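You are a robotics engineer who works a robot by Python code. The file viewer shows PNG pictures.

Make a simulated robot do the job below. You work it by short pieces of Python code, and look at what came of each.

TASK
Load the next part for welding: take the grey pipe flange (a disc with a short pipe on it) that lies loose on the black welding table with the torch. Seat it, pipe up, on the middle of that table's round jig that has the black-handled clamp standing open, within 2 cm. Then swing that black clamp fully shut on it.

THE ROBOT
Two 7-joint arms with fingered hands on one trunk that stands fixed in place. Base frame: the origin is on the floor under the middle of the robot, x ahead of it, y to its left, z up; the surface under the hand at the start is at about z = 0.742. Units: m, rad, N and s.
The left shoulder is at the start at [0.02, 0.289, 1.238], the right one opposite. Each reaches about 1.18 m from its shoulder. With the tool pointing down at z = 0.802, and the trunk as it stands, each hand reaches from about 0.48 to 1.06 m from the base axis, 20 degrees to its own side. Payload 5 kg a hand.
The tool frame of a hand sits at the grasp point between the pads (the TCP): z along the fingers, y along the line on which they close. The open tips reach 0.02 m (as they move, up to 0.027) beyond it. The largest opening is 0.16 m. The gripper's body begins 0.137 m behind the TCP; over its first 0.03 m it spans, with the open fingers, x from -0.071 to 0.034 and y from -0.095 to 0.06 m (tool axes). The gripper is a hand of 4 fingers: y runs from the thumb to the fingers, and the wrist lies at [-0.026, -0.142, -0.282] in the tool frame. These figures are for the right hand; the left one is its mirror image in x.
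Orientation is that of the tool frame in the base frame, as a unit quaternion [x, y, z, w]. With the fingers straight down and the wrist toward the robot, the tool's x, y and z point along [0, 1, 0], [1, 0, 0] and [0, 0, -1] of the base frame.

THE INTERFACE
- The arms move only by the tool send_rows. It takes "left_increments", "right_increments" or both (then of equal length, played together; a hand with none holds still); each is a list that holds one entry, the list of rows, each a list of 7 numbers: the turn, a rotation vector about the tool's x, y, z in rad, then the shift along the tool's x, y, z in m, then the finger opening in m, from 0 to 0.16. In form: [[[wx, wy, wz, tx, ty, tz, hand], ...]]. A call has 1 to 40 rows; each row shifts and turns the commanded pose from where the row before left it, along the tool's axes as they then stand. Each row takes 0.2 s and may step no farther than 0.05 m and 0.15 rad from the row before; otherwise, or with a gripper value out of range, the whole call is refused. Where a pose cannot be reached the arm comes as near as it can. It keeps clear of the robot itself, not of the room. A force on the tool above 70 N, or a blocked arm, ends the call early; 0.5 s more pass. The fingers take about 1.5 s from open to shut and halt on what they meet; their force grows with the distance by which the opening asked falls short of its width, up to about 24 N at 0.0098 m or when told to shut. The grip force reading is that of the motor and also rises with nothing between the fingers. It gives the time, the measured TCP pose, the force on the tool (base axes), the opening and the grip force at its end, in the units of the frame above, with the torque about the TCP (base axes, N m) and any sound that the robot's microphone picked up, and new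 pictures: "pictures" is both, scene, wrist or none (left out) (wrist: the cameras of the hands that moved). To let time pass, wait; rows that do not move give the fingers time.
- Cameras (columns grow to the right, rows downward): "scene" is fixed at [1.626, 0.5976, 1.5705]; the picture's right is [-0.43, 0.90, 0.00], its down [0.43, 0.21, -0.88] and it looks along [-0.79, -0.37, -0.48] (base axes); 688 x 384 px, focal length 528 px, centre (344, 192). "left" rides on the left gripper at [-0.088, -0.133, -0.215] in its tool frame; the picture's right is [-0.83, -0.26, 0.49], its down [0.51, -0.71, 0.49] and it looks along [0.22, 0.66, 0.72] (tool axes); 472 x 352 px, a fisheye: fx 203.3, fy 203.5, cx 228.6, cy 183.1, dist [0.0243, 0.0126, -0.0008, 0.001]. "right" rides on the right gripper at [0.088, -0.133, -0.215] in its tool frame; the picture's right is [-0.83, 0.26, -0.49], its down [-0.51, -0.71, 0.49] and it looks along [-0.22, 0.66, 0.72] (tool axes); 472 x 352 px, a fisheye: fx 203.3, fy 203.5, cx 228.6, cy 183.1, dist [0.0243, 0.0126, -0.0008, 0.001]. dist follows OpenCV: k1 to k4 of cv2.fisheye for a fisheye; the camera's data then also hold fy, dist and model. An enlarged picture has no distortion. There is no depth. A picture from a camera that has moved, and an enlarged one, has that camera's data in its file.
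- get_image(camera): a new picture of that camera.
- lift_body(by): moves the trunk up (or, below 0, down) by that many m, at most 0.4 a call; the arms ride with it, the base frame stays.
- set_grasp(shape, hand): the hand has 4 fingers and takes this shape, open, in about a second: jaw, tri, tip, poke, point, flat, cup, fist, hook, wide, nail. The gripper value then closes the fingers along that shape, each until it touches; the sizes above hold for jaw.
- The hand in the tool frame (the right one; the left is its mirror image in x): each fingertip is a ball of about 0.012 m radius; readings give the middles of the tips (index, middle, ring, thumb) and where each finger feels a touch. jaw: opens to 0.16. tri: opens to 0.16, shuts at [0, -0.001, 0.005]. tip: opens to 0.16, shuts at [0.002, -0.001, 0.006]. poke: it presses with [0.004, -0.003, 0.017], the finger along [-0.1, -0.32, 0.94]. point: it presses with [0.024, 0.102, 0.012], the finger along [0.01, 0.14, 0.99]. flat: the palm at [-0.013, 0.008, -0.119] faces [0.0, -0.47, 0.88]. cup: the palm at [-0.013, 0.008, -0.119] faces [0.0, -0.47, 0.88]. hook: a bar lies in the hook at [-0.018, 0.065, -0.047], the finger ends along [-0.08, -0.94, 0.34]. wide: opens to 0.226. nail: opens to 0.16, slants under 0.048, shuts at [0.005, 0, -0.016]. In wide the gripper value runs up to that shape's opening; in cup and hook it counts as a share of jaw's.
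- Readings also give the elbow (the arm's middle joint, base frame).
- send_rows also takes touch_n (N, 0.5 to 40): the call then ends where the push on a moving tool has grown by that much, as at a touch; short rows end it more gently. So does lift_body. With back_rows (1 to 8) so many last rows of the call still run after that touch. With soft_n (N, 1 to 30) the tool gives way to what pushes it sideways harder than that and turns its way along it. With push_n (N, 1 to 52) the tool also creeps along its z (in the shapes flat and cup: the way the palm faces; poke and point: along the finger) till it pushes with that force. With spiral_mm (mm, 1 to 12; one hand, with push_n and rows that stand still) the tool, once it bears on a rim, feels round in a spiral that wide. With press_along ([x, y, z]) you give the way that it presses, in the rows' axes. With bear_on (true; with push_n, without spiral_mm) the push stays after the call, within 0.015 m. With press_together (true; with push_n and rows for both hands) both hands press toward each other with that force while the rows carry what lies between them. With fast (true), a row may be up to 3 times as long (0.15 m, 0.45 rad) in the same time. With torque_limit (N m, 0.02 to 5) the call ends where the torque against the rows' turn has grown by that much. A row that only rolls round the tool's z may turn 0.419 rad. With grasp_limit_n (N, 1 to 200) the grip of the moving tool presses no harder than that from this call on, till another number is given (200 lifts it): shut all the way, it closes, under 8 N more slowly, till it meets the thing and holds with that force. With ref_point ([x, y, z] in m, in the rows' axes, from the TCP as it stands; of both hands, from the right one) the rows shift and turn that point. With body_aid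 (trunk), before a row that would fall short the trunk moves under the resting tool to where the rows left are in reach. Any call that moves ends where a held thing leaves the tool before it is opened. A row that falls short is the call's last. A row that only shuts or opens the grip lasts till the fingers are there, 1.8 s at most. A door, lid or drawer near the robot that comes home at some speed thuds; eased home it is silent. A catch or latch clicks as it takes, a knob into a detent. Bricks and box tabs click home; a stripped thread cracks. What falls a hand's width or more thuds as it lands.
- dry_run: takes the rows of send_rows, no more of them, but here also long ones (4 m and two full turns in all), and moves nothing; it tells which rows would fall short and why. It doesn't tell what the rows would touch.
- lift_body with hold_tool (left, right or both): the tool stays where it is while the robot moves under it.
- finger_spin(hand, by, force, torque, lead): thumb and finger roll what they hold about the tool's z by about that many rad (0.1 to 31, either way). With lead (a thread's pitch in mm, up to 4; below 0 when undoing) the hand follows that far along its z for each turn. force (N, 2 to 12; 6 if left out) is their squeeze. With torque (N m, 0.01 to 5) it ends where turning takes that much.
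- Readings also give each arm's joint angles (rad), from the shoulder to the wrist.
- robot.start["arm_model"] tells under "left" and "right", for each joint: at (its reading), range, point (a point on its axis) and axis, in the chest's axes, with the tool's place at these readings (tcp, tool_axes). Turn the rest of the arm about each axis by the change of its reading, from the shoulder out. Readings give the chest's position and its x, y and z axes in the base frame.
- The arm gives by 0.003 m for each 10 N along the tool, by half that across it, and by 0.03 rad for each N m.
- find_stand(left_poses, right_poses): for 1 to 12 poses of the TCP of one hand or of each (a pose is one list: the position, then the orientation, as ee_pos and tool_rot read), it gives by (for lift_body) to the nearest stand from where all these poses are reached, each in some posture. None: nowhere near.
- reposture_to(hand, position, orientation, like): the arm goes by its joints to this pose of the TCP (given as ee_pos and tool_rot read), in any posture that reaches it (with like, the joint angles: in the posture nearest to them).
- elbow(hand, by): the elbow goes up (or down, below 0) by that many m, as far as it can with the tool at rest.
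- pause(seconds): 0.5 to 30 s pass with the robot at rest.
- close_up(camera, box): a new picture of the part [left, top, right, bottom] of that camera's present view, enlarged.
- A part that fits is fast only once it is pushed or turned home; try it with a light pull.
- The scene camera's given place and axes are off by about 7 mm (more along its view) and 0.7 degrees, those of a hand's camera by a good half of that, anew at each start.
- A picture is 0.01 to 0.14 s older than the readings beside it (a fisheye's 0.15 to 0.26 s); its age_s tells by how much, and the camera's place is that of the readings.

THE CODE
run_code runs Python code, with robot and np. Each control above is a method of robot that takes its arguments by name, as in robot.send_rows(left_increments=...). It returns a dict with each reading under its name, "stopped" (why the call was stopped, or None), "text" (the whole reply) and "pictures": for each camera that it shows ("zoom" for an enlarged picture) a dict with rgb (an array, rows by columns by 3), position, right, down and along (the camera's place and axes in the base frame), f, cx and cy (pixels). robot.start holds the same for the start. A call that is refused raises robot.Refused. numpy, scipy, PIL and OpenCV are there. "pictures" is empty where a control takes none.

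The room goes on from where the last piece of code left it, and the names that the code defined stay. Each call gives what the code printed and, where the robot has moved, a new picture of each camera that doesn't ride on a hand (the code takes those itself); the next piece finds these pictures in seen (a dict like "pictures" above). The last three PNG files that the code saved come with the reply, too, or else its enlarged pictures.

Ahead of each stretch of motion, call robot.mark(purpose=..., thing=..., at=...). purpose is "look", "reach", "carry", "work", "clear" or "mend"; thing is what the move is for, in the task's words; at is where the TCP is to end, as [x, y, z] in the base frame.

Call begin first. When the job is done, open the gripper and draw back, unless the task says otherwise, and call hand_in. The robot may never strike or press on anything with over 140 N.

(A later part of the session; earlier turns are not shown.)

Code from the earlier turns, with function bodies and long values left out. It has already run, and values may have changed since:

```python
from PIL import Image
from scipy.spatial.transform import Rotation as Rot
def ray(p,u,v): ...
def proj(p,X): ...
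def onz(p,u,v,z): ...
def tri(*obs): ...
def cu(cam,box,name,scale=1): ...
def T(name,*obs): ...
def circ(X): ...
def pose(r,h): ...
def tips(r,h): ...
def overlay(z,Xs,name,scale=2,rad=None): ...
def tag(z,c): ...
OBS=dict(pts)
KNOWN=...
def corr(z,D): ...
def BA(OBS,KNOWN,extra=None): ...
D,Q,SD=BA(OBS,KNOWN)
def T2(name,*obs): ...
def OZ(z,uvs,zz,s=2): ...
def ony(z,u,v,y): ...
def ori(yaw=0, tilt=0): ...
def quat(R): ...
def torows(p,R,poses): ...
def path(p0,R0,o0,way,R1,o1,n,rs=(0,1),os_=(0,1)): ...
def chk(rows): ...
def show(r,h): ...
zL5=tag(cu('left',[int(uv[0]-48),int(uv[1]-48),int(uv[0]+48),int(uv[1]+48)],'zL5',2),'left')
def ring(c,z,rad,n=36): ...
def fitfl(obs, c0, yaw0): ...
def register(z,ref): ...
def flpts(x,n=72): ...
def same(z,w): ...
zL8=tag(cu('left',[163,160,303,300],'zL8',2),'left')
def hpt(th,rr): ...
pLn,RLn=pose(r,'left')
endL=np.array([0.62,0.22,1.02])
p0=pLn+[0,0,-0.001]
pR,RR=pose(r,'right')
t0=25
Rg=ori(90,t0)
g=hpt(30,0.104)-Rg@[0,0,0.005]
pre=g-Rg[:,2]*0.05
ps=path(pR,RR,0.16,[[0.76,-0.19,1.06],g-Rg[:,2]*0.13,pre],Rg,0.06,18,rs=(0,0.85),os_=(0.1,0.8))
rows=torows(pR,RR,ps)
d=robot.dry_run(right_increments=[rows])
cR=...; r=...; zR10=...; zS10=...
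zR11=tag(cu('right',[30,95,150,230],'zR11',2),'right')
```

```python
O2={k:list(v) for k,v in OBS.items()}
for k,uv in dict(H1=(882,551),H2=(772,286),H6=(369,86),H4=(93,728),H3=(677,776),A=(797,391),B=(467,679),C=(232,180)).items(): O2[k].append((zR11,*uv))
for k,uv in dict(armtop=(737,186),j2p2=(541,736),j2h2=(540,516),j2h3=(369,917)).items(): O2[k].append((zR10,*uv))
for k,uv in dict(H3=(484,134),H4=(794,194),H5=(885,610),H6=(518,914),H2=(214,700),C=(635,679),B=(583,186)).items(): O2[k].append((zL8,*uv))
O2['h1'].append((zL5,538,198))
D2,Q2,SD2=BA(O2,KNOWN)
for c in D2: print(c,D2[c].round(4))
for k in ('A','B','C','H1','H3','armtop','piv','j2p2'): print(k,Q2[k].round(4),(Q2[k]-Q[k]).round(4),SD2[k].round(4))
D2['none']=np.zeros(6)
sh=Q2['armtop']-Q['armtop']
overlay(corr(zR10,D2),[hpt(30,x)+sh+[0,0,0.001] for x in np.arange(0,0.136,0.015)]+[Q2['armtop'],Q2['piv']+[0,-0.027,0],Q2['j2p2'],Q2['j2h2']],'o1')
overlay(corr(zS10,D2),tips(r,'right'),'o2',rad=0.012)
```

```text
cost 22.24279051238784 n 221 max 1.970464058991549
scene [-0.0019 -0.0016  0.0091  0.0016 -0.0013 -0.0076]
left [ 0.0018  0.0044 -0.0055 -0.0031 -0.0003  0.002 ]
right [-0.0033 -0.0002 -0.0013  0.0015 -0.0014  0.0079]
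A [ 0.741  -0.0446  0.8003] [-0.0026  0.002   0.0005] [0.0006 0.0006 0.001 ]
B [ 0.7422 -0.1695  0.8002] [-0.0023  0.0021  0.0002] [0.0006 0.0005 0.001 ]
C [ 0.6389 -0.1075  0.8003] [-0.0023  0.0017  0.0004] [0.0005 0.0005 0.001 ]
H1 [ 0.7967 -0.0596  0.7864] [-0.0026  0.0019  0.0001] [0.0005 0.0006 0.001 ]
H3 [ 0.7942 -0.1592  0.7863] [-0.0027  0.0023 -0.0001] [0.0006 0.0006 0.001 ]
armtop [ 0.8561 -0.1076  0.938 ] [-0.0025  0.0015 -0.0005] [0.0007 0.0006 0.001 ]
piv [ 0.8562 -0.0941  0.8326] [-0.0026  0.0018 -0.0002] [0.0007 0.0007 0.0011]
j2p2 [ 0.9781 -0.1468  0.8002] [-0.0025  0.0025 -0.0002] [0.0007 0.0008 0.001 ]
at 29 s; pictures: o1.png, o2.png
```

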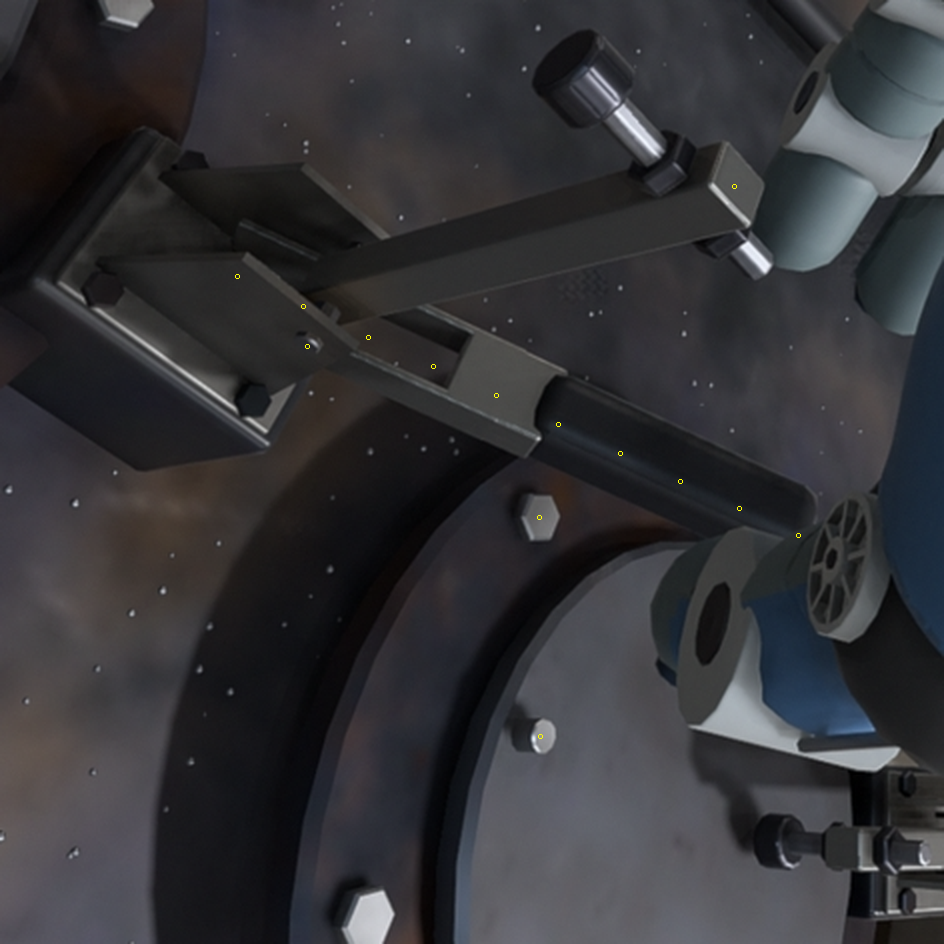

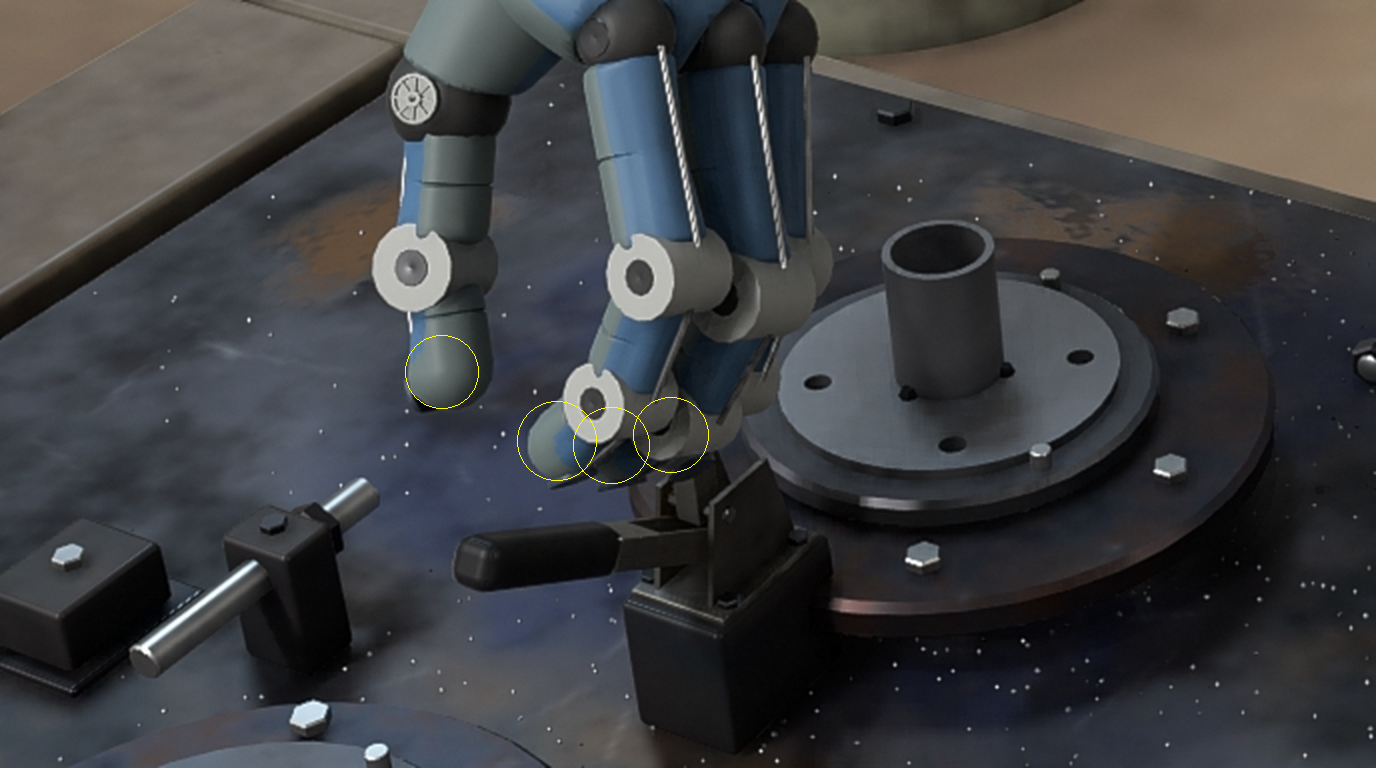

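```python
D=D2;Q=Q2
PIV=np.array([0.8445,-0.1075,0.8115])
pm,Rm=pose(r,'right');off=(cR[0]-pm)*0.6;print(off)
g=hpt(30,0.104)-Rg@[0,-0.001,0.004]
ps=path(cR[0],cR[1],0.06,[g+off],Rg,0.042,5,os_=(0.3,1));ps+=[(ps[-1][0],Rg,0.0),(ps[-1][0],Rg,0.0)]
rows=torows(cR[0],cR[1],ps);chk(rows)
r=robot.send_rows(right_increments=[rows]);show(r,'right');cR=ps[-1];print(g)
zR10=tag(cu('right',[150,150,290,290],'zR10',2),'right')
zS10=tag(cu('scene',[140,200,270,305],'zS10',2),'scene')
```

```text
[ 1.35825587e-05  3.00000000e-04 -1.83184303e-03]
rows 7 max step 0.0128 max turn 0.0
{'stopped': None, 'clock': 32.1, 'right_ee_pos': [0.9331, -0.1065, 0.8668], 'right_tool_rot': [0.001, 0.976, 0.003, 0.216], 'right_ft_force': [-1.3, 0.9, 0.1], 'right_mean force': [-0.47, 1.24, 0.3], 'right_wrist_torque': [0.13, 0.1, 0.02], 'right_opening': 0.0108, 'right_finger_force': 23.6, 'right_shape': 'jaw', 'right_fingertips': [[0.0109, 0.0148, 0.0067], [-0.0194, 0.0165, 0.0057], [-0.0482, 0.0101, 0.0011], [0.0014, -0.0228, 0.0053]], 'right_touch': [[0.012, 0.0062, 0.0064], [-0.0189, 0.006, 0.0059], None, [0.0007, -0.012, 0.0044]], 'right_joint angles': [1.646, 0.304, 1.049, 0.834, -0.504, -0.702, -1.665], 'right_elbow': [0.4569, -0.3904, 1.2527], "right joints allow a turn about the tool's z of": [3.316, -0.349]}
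[ 0.93287617 -0.1065      0.86712523]
zR10 (472, 472, 3) 600.6 267.3 105.8
zS10 (384, 688, 3) 1929.2 852.3 -29.3
at 32 s; pictures: scene, zR10.png, zS10.png
```

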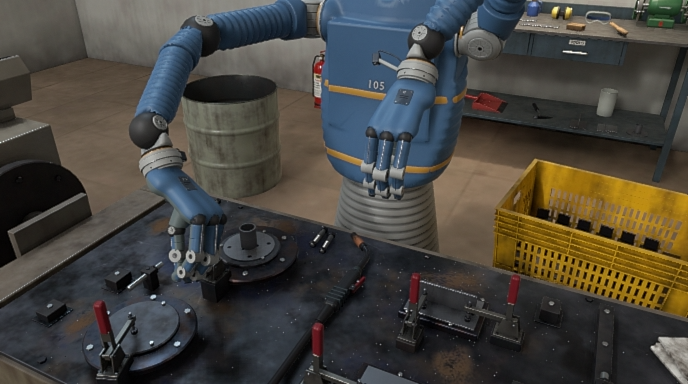

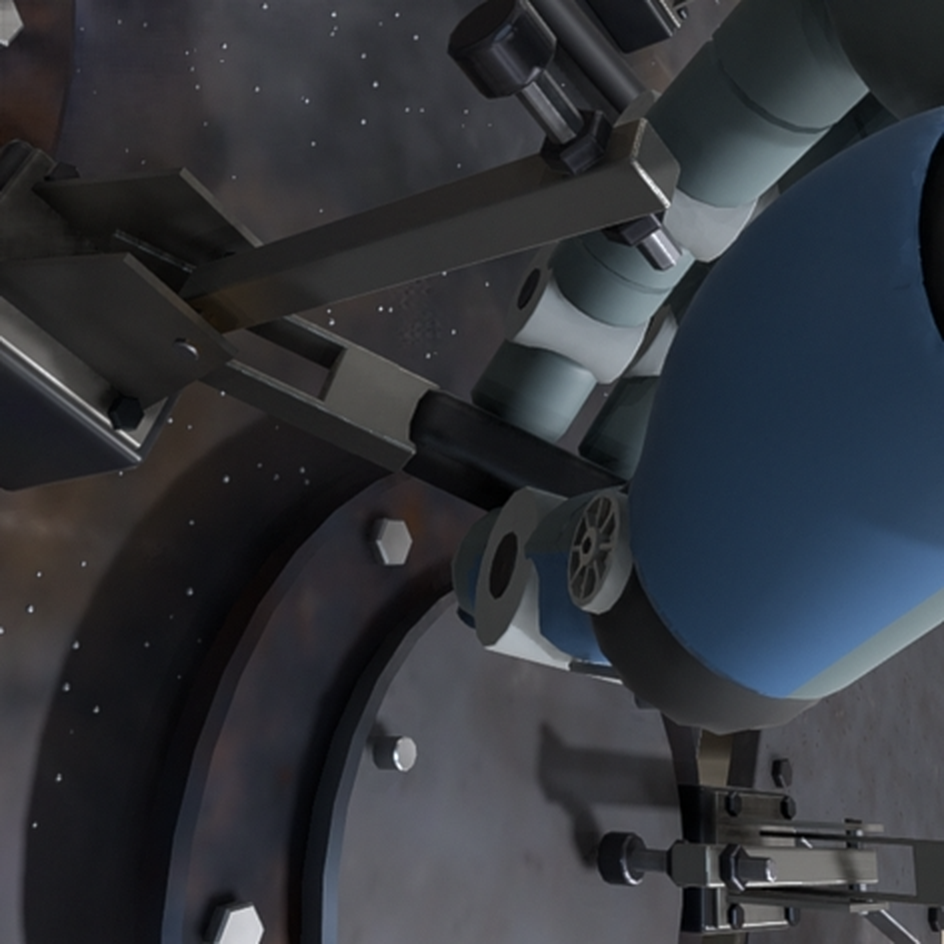

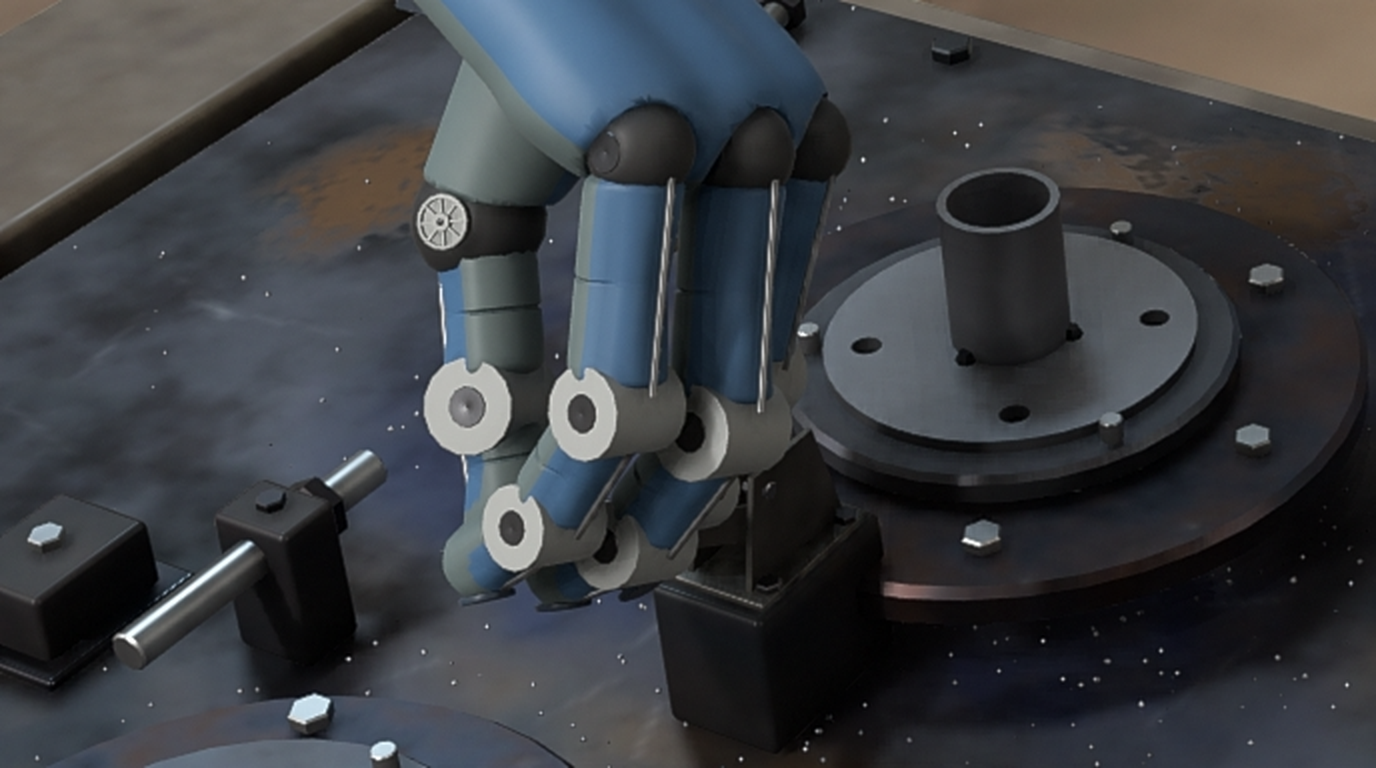

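```python
c30=cR
def arcpose(th):
    Rr=Rot.from_euler('y',-(th-30),degrees=True).as_matrix()
    h=c30[0]+Rg@[0,0,0.005]
    Rn=ori(90,25+(th-30)*0.9)
    return (PIV+Rr@(h-PIV)-Rn@[0,0,0.005],Rn,0.0)
robot.mark(purpose='work',thing='black clamp handle',at=arcpose(92)[0].round(4).tolist())
ps=[arcpose(t) for t in np.arange(32.5,75.1,2.5)]
rows=torows(cR[0],cR[1],ps);chk(rows)
d=robot.dry_run(right_increments=[torows(cR[0],cR[1],ps+[arcpose(t) for t in (80,85,90,95)])]);print(d['text'])
r=robot.send_rows(right_increments=[rows],touch_n=20);show(r,'right');print(ps[-1][0]);print([l for l in r['text'].split('\n') if 'sound' in l or 'hear' in l])
if r['stopped'] is None: cR=ps[-1]
zR10=tag(cu('right',[110,130,290,310],'zR10',2),'right')
zS10=tag(cu('scene',[150,180,300,305],'zS10',2),'scene')
```

```text
rows 18 max step 0.0045 max turn 0.039
every row is in reach
right fingertips at the last pose, as now bent (base frame): [[0.838, -0.092, 0.905], [0.84, -0.091, 0.935], [0.839, -0.097, 0.964], [0.837, -0.13, 0.915]]
{'stopped': None, 'clock': 36.2, 'right_ee_pos': [0.8672, -0.1079, 0.9118], 'right_tool_rot': [0.002, 0.839, 0.0, 0.544], 'right_ft_force': [-2.0, 0.6, -10.4], 'right_wrist_torque': [0.0, -0.07, 0.11], 'right_opening': 0.0108, 'right_finger_force': 23.7, 'right_shape': 'jaw', 'right_fingertips': [[0.0093, 0.0145, 0.0069], [-0.0189, 0.0157, 0.0046], [-0.0482, 0.0101, 0.0011], [0.0006, -0.0219, 0.0036]], 'right_touch': [[0.0094, 0.0059, 0.0069], [-0.0191, 0.0059, 0.0057], None, [0.0015, -0.0123, 0.0034]], 'right_joint angles': [1.852, 0.524, 0.712, 1.696, -0.703, 0.473, -1.813], 'right_elbow': [0.4098, -0.4907, 1.3233], "right joints allow a turn about the tool's z of": [6.283, -4.538]}
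[ 0.86911198 -0.1062      0.91240203]
[]
zR10 (472, 472, 3) 425.9 320.8 127.8
zS10 (384, 688, 3) 1620.5 709.6 36.9
at 36 s; pictures: scene, zR10.png, zS10.png
```

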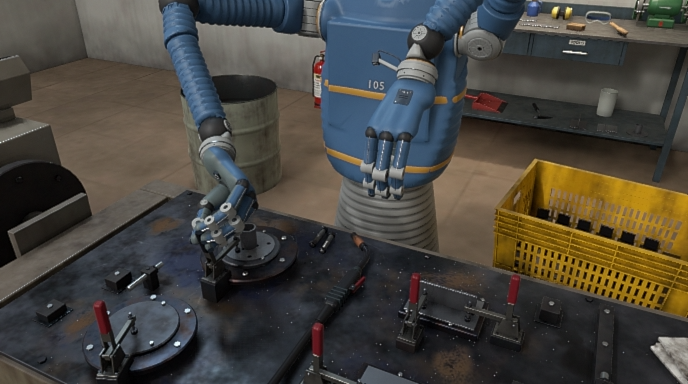

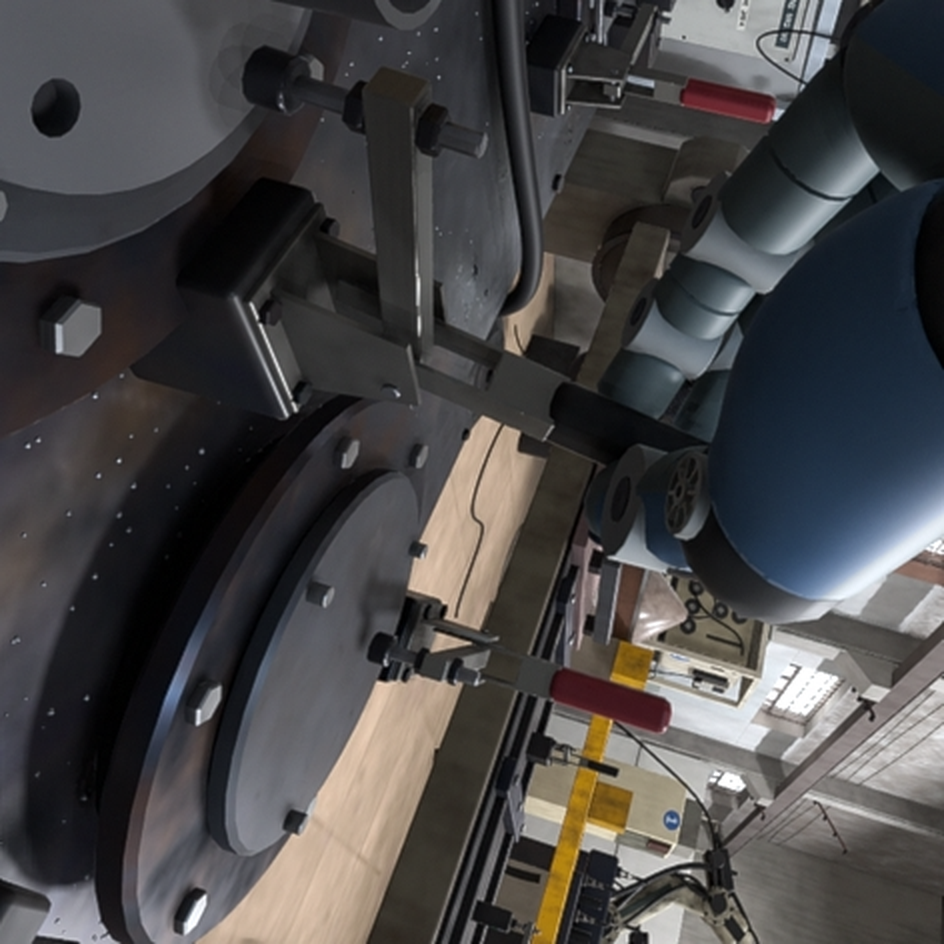

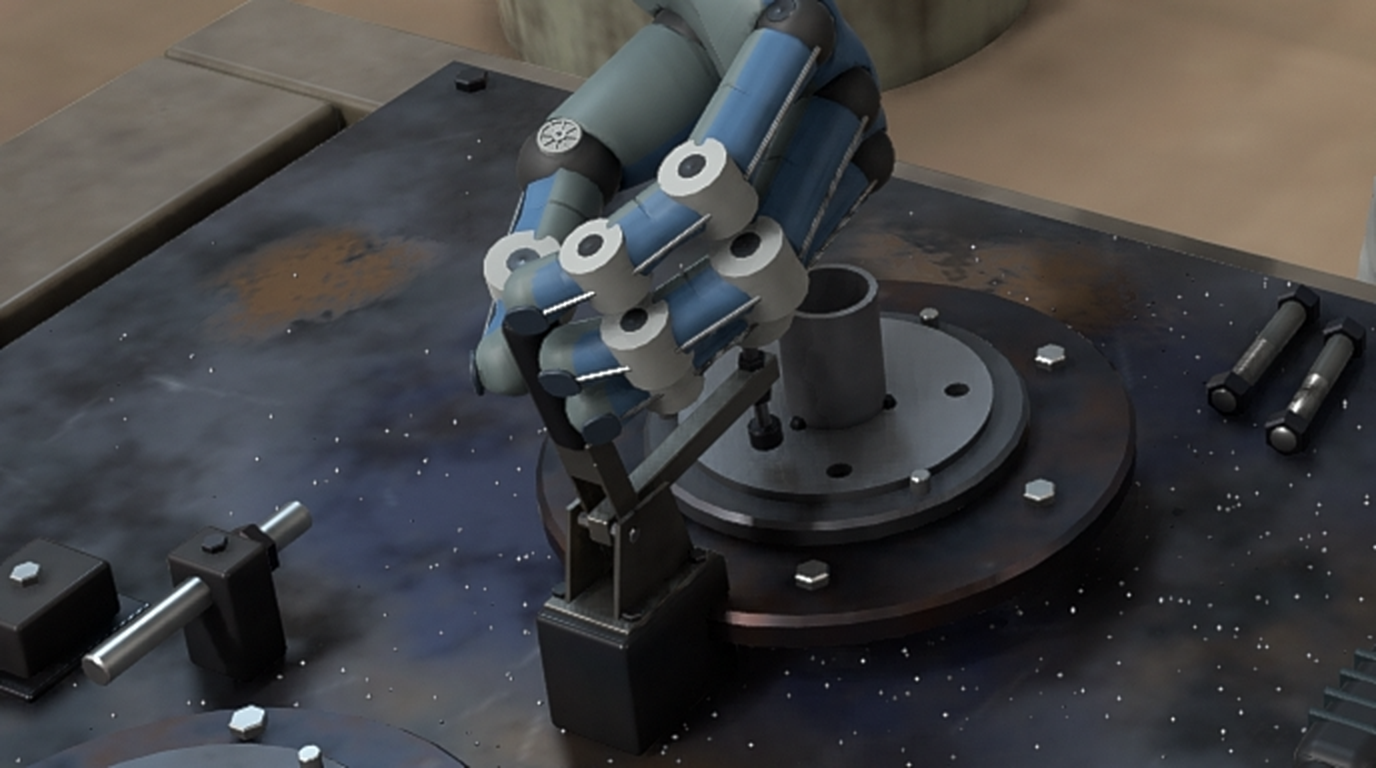

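```python
def arc2(th):
    p,R,o=arcpose(th);u=np.array([np.cos(np.radians(th)),0,np.sin(np.radians(th))])
    return (p-u*min(0.0025,0.0025*(th-75)/6),R,o)
ths=np.arange(77,97.1,2.0)
ps=[arc2(t) for t in ths]
rows=torows(cR[0],cR[1],ps);chk(rows)
r=robot.send_rows(right_increments=[rows],touch_n=18);show(r,'right');print(r['text'][:400]);print([l for l in r['text'].split('\n') if 'sound' in l or 'hear' in l or 'click' in l])
if r['stopped'] is None: cR=ps[-1]
pm,Rm=pose(r,'right');h=pm+Rm@[0,0,0.005]-PIV;print('angle',np.degrees(np.arctan2(h[2],h[0])))
zR10=tag(cu('right',[110,130,290,310],'zR10',2),'right')
zS10=tag(cu('scene',[170,190,300,305],'zS10',2),'scene')
```

```text
rows 11 max step 0.0037 max turn 0.031
{'stopped': "stopped in row 11 (right hand): the force on the tool changed by as much as was asked; the commanded pose now lies on the row's line, as far along as the tool got", 'clock': 38.9, 'right_ee_pos': [0.8445, -0.1082, 0.9151], 'right_tool_rot': [0.0, 0.758, 0.004, 0.652], 'right_ft_force': [1.6, -0.2, -3.6], 'right_wrist_torque': [0.05, -0.05, 0.02], 'right_opening': 0.0087, 'right_finger_force': 23.9, 'right_shape': 'jaw', 'right_fingertips': [[0.0113, 0.0166, 0.0072], [-0.0193, 0.0163, 0.0061], [-0.0482, 0.0101, 0.0011], [0.0006, -0.0215, 0.0044]], 'right_touch': [[0.0111, 0.0073, 0.0075], [-0.0188, 0.0066, 0.0057], None, [0.0005, -0.0111, 0.0046]], 'right_joint angles': [1.756, 0.539, 0.684, 1.772, -0.843, 0.815, -1.95], 'right_elbow': [0.4123, -0.4994, 1.2851], "right joints allow a turn about the tool's z of": [6.283, -1.396]}
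clock: 38.9
left_ee_pos: [0.6165, 0.2224, 1.0212]
left_tool_rot: [0.705, 0.709, 0.001, 0.001]
left_ft_force: [-0.3, 0.6, 0.3]
left_wrist_torque: [0.03, -0.01, -0.03]
left_opening: 0.0781
left_finger_force: 0.2
left_shape: jaw
left_fingertips: [[-0.0107, 0.0514, 0.0067], [0.0184, 0.0522, 0.0061], [0.0486, 0.0532, 0.0], [-0.0003, -0.054, 0.0052]]
left_joint angles: [2.658, 0.387, 0.37, 2.203, 1.26, 
[]
angle 87.24813241936086
zR10 (472, 472, 3) 425.9 320.8 127.8
zS10 (384, 688, 3) 1761.4 708.0 6.7
at 39 s; pictures: scene, zR10.png, zS10.png
```

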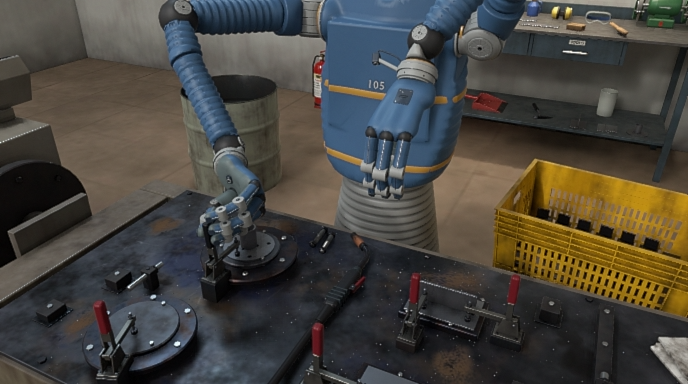

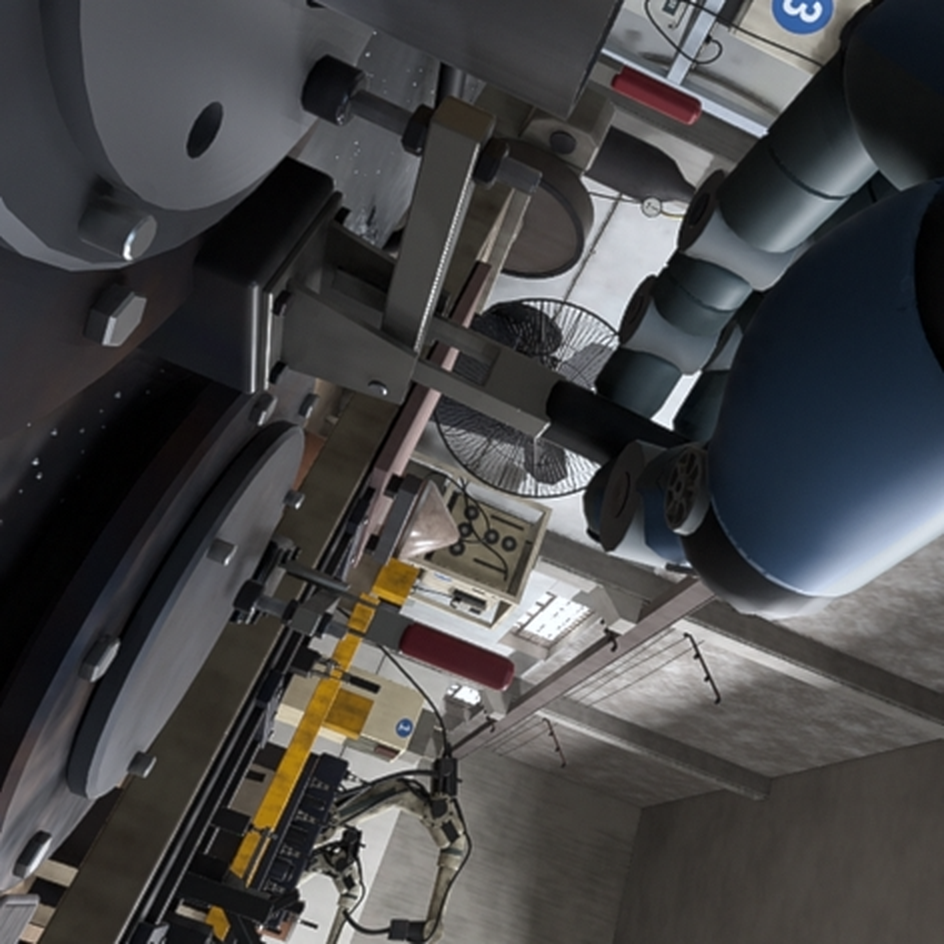

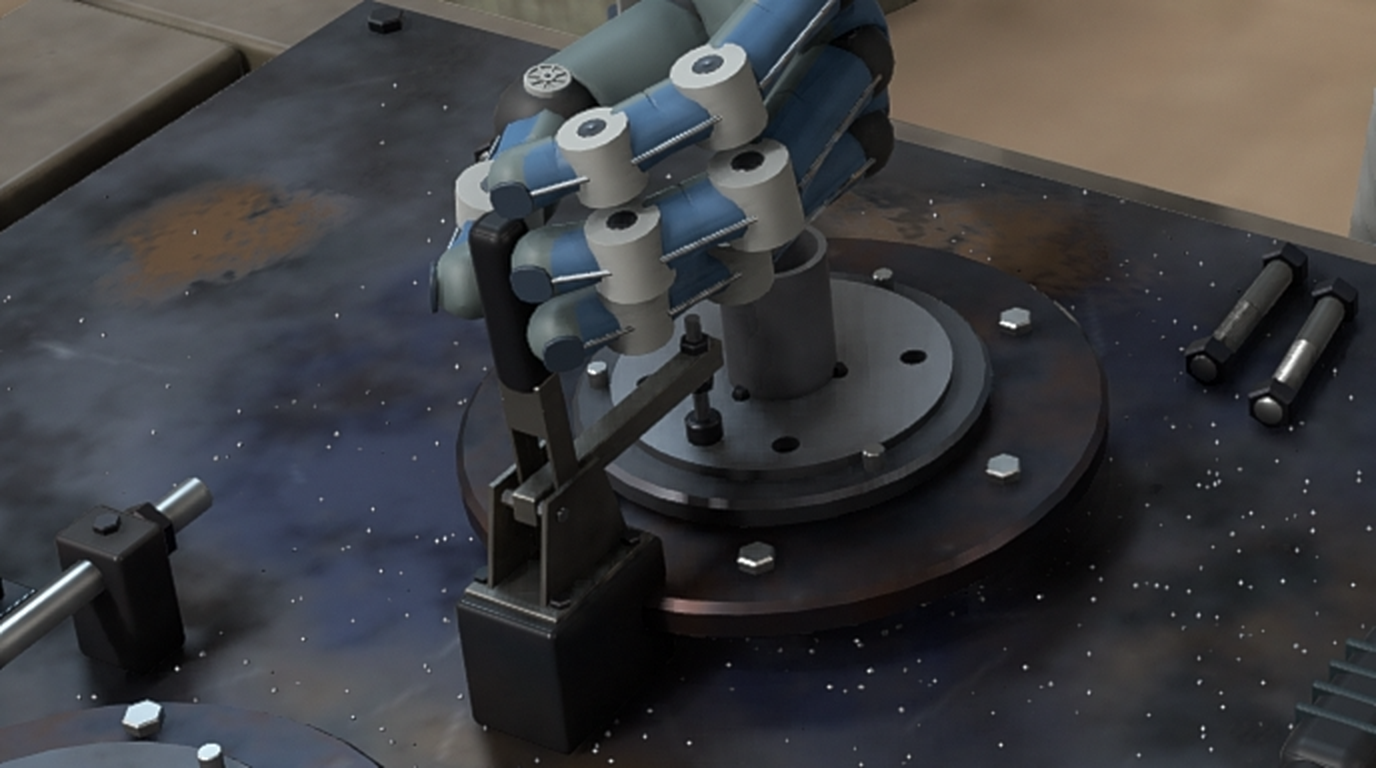

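```python
zA=tag(cu('scene',[190,218,240,288],'zA',2),'scene')
zB=tag(cu('right',[170,170,250,250],'zB',2),'right')
zC=tag(cu('scene',[485,268,535,345],'zC',2),'scene')
print(r['text'][-900:])
```

```text
zA (384, 688, 3) 2893.8 1051.7 -142.6
zB (472, 472, 3) 1136.0 347.9 75.3
zC (384, 688, 3) 2630.7 -483.8 -379.0
ol_rot: [0.0, 0.758, 0.004, 0.652]
right_ft_force: [1.6, -0.2, -3.6]
right_wrist_torque: [0.05, -0.05, 0.02]
right_opening: 0.0087
right_finger_force: 23.9
right_shape: jaw
right_fingertips: [[0.0113, 0.0166, 0.0072], [-0.0193, 0.0163, 0.0061], [-0.0482, 0.0101, 0.0011], [0.0006, -0.0215, 0.0044]]
right_touch: [[0.0111, 0.0073, 0.0075], [-0.0188, 0.0066, 0.0057], -, [0.0005, -0.0111, 0.0046]]
right_joint angles: [1.756, 0.539, 0.684, 1.772, -0.843, 0.815, -1.95]
right_elbow: [0.4123, -0.4994, 1.2851]
right joints allow a turn about the tool's z of: [6.283, -1.396]
trunk travel left (down, up): [-0.24, 0.45]
chest position: [0.011, 0.0001, 1.2381]
chest axes: [[1.0, -0.0002, -0.008], [0.0002, 1.0, -0.0002], [0.008, 0.0002, 1.0]]
stopped in row 11 (right hand): the force on the tool changed by as much as was asked; the commanded pose now lies on the row's line, as far along as the tool got
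at 39 s; pictures: zA.png, zB.png, zC.png
```

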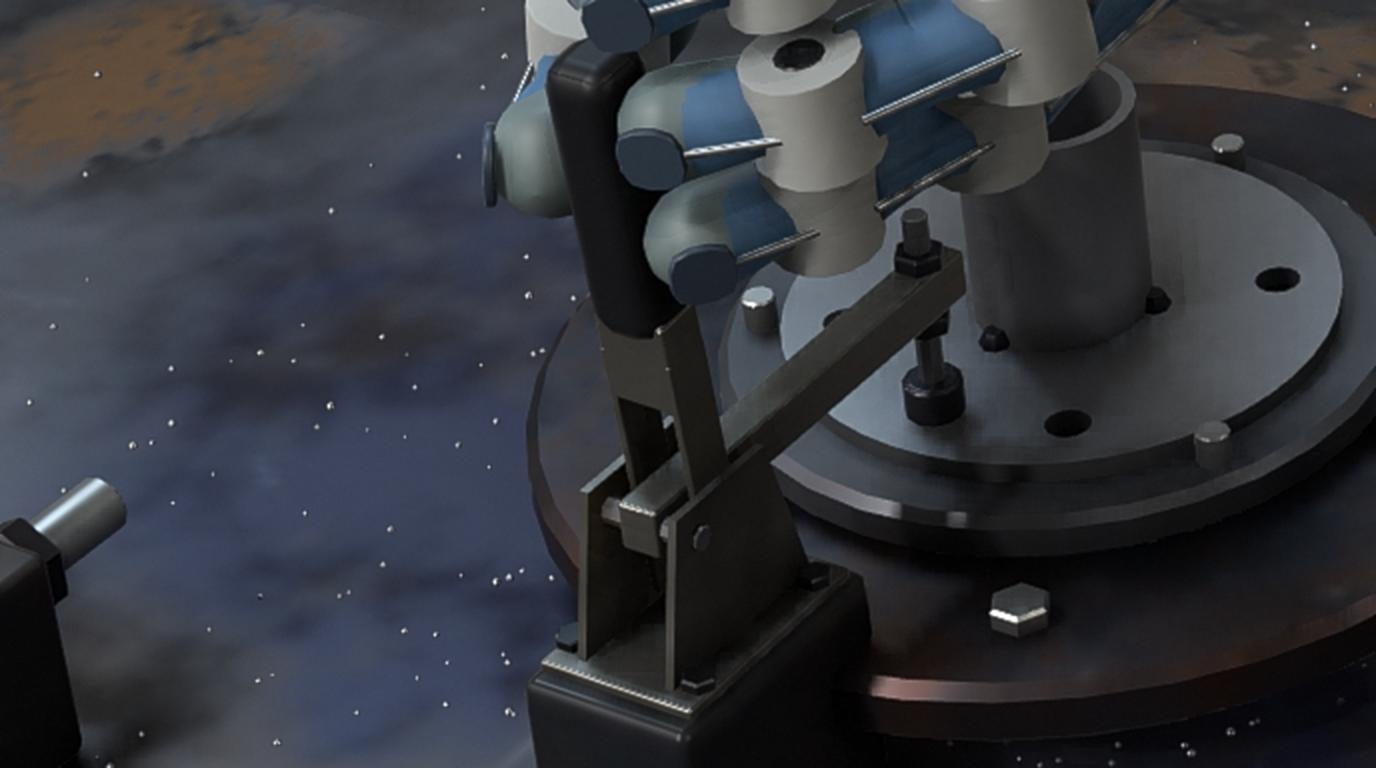

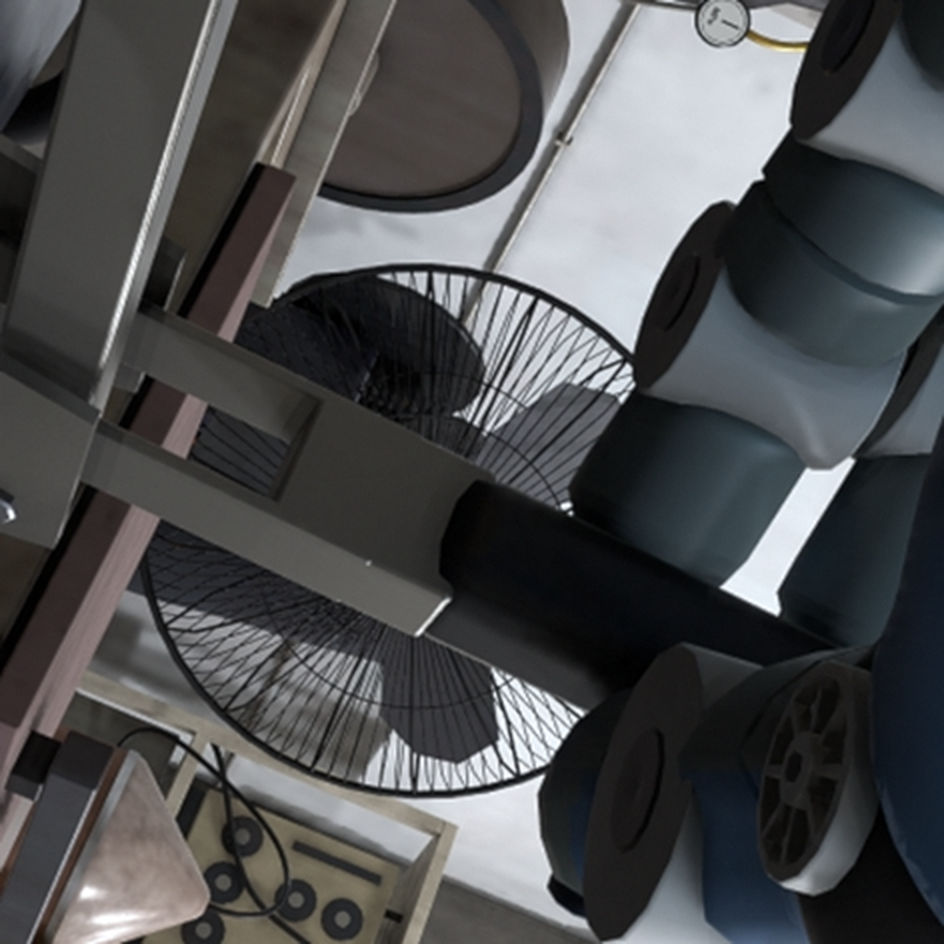

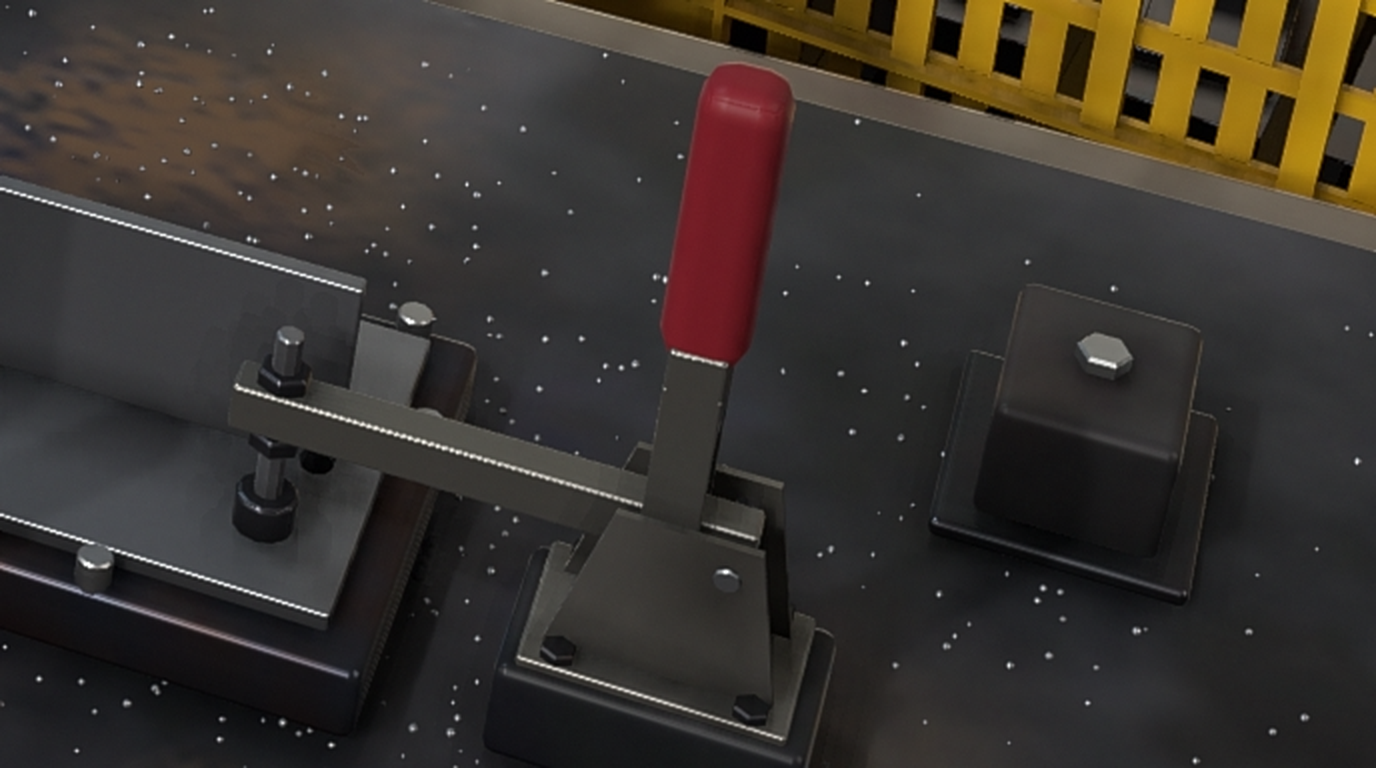

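```python
def onpl(z,u,v,ax,c):
    o,d=ray(corr(z,D),u/2,v/2);return o+d*(c-o[ax])/d[ax]
def ang(z,a,b,ax,c):
    A=onpl(z,*a,ax,c);B=onpl(z,*b,ax,c);d=A-B;h=1-ax
    print(A.round(4),B.round(4),'angle',np.degrees(np.arctan2(d[2],d[h])).round(1))
print('red');ang(zC,(669,355),(642,512),0,0.717);ang(zC,(727,362),(700,527),0,0.717);ang(zC,(699,110),(661,325),0,0.717);ang(zC,(794,110),(748,345),0,0.70)
print('pivot',onpl(zC,726,579,0,0.7215).round(4));print('arm');ang(zC,(236,388),(755,540),0,0.713)
print('black scene');ang(zA,(660,333),(692,497),1,-0.0985);ang(zA,(693,305),(728,465),1,-0.0985);ang(zA,(548,85),(597,315),1,-0.1165)
print('pivot',onpl(zA,702,538,1,-0.094).round(4));print('arm');ang(zA,(962,262),(655,518),1,-0.1025)
print('black right');ang(zB,(415,635),(82,482),1,-0.1165);ang(zB,(448,598),(98,425),1,-0.1165)
print('arm');ang(zB,(215,0),(100,385),1,-0.1125)
```

```text
red
[0.717  0.5374 0.853 ] [0.717  0.5383 0.8112] angle 91.1
[0.717  0.5487 0.8554] [0.717  0.55   0.8117] angle 91.8
[0.717  0.5339 0.9147] [0.717  0.5348 0.8599] angle 90.9
[0.7    0.5506 0.9085] [0.7    0.5512 0.8478] angle 90.5
pivot [0.7215 0.5573 0.8041]
arm
[0.713  0.4518 0.8087] [0.713  0.5609 0.8092] angle -179.7
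black scene
[ 0.8551 -0.0985  0.8821] [ 0.8523 -0.0985  0.8386] angle 86.2
[ 0.8442 -0.0985  0.8823] [ 0.84   -0.0985  0.8389] angle 84.5
[ 0.8578 -0.1165  0.939 ] [ 0.8532 -0.1165  0.88  ] angle 85.6
pivot [ 0.856  -0.094   0.8319]
arm
[ 0.7506 -0.1025  0.8351] [ 0.8598 -0.1025  0.8369] angle -179.1
black right
[ 0.8573 -0.1165  0.8802] [ 0.8551 -0.1165  0.8385] angle 86.9
[ 0.8463 -0.1165  0.8811] [ 0.8419 -0.1165  0.8383] angle 84.1
arm
[ 0.7731 -0.1125  0.8359] [ 0.8408 -0.1125  0.8365] angle -179.5
at 39 s; pictures: none, as the robot has not moved
```

```python
pm,Rm=pose(r,'right')
def onarc(pm,Rm,dth,k=0.9,o=0.0):
    Rr=Rot.from_euler('y',-dth,degrees=True).as_matrix();Rn=Rot.from_euler('y',-dth*k,degrees=True).as_matrix()@Rm
    return (PIV+Rr@(pm+Rm@[0,0,0.005]-PIV)-Rn@[0,0,0.005],Rn,o)
ps=[onarc(pm,Rm,d_) for d_ in np.arange(1.25,10.1,1.25)]
rows=torows(pm,Rm,ps);chk(rows)
r=robot.send_rows(right_increments=[rows],touch_n=40);show(r,'right');print(r['text'][-400:]);print(ps[-1][0])
cR=ps[-1]
pm,Rm=pose(r,'right');h=pm+Rm@[0,0,0.005]-PIV;print('angle',np.degrees(np.arctan2(h[2],h[0])))
zA=tag(cu('scene',[190,218,240,288],'zA',2),'scene')
zB=tag(cu('right',[170,170,250,250],'zB',2),'right')
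```

```text
rows 8 max step 0.0023 max turn 0.02
{'stopped': 'stopped in row 8 (right hand): the held thing left the tool; the commanded pose is now the measured one', 'clock': 41.5, 'right_ee_pos': [0.8248, -0.1076, 0.9161], 'right_tool_rot': [0.001, 0.707, 0.003, 0.708], 'right_ft_force': [0.0, 0.4, 0.1], 'right_wrist_torque': [0.0, -0.03, -0.02], 'right_opening': 0.0, 'right_finger_force': 14.8, 'right_shape': 'jaw', 'right_fingertips': [[0.0115, 0.0095, 0.0064], [-0.0185, 0.0087, 0.0066], [-0.048, 0.0093, 0.0017], [-0.0002, -0.0127, 0.006]], 'right_joint angles': [1.67, 0.543, 0.688, 1.78, -0.935, 0.988, -2.042], 'right_elbow': [0.4151, -0.4996, 1.2535], "right joints allow a turn about the tool's z of": [6.283, -1.396]}
.78, -0.935, 0.988, -2.042]
right_elbow: [0.4151, -0.4996, 1.2535]
right joints allow a turn about the tool's z of: [6.283, -1.396]
trunk travel left (down, up): [-0.243, 0.447]
chest position: [0.0088, 0.0006, 1.2409]
chest axes: [[1.0, 0.0, -0.0074], [0.0, 1.0, -0.0001], [0.0074, 0.0001, 1.0]]
stopped in row 8 (right hand): the held thing left the tool; the commanded pose is now the measured one
[ 0.82650867 -0.1082      0.91361334]
angle 97.99917006795638
zA (384, 688, 3) 2893.8 1051.7 -142.6
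zB (472, 472, 3) 1136.0 347.9 75.3
at 42 s; pictures: scene, zA.png, zB.png
```

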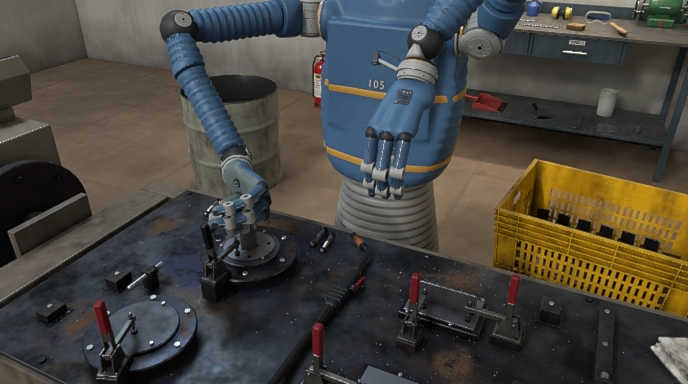

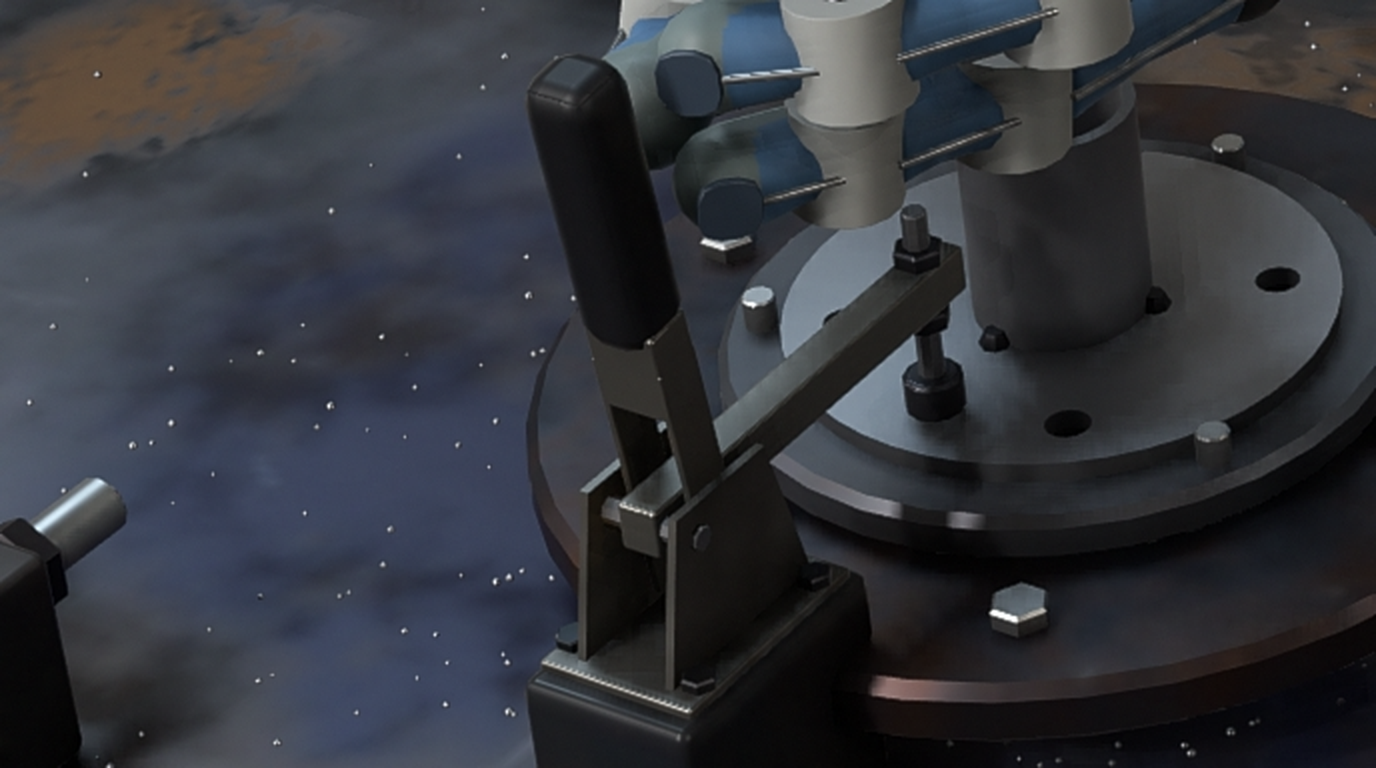

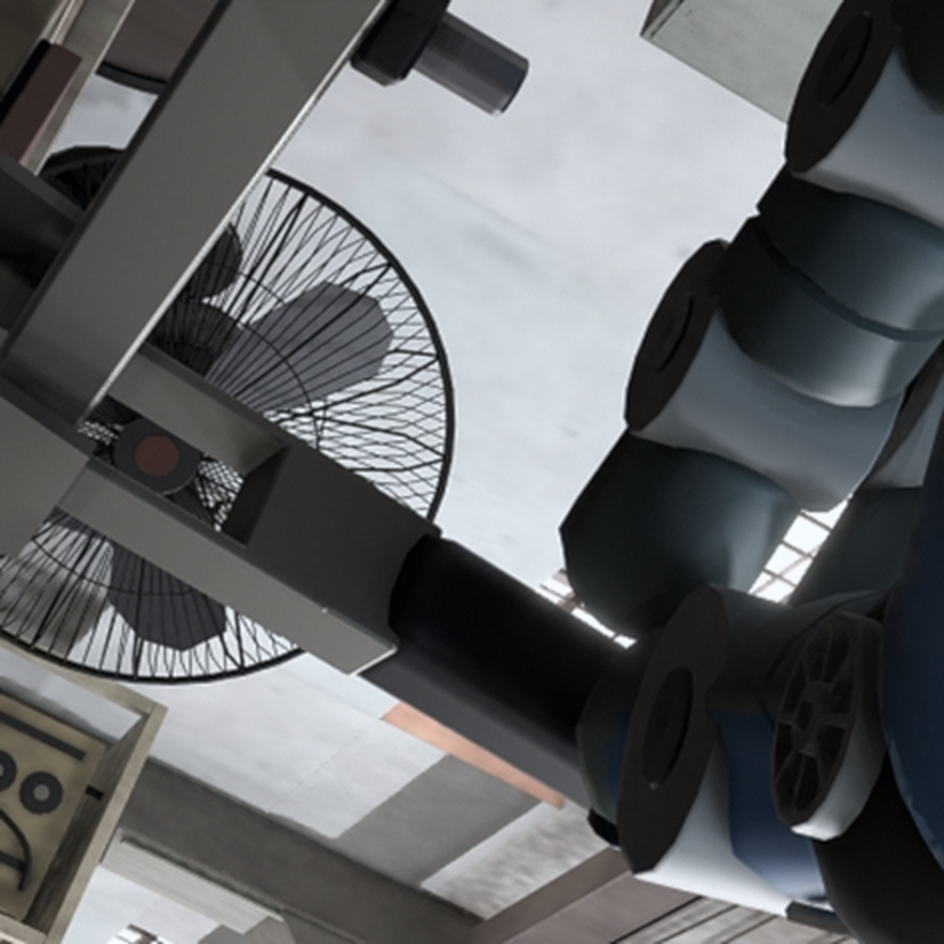

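```python
ang(zA,(651,343),(687,497),1,-0.0985);ang(zA,(683,312),(723,470),1,-0.0985)
ang(zB,(355,673),(58,503),1,-0.1165);ang(zB,(397,648),(92,458),1,-0.1165)
def ontool(z,u,v,xt):
    o,d=ray(corr(z,D),u/2,v/2);o=Rm.T@(o-pm);d=Rm.T@d;return (o+d*(xt-o[0])/d[0]).round(4)
print('index DIP',ontool(zB,673,335,0.025),'PIP',ontool(zB,843,55,0.026),'thumb IP',ontool(zB,668,727,0.016))
print('handle top',onpl(zA,572,73,1,-0.1075).round(4))
print(pm,Rm.round(3))
```

```text
[ 0.8582 -0.0985  0.8815] [ 0.8538 -0.0985  0.8396] angle 84.0
[ 0.8475 -0.0985  0.8826] [ 0.8418 -0.0985  0.8387] angle 82.6
[ 0.8559 -0.1165  0.881 ] [ 0.8518 -0.1165  0.8405] angle 84.2
[ 0.8456 -0.1165  0.8822] [ 0.8388 -0.1165  0.8406] angle 80.7
index DIP [ 0.025   0.025  -0.0125] PIP [ 0.026   0.0493 -0.0419] thumb IP [ 0.016  -0.0264 -0.0238]
handle top [ 0.8602 -0.1075  0.9457]
[ 0.8248 -0.1076  0.9161] [[ 0.001 -0.003  1.   ]
 [ 0.006  1.     0.003]
 [-1.     0.006  0.001]]
at 42 s; pictures: none, as the robot has not moved
```

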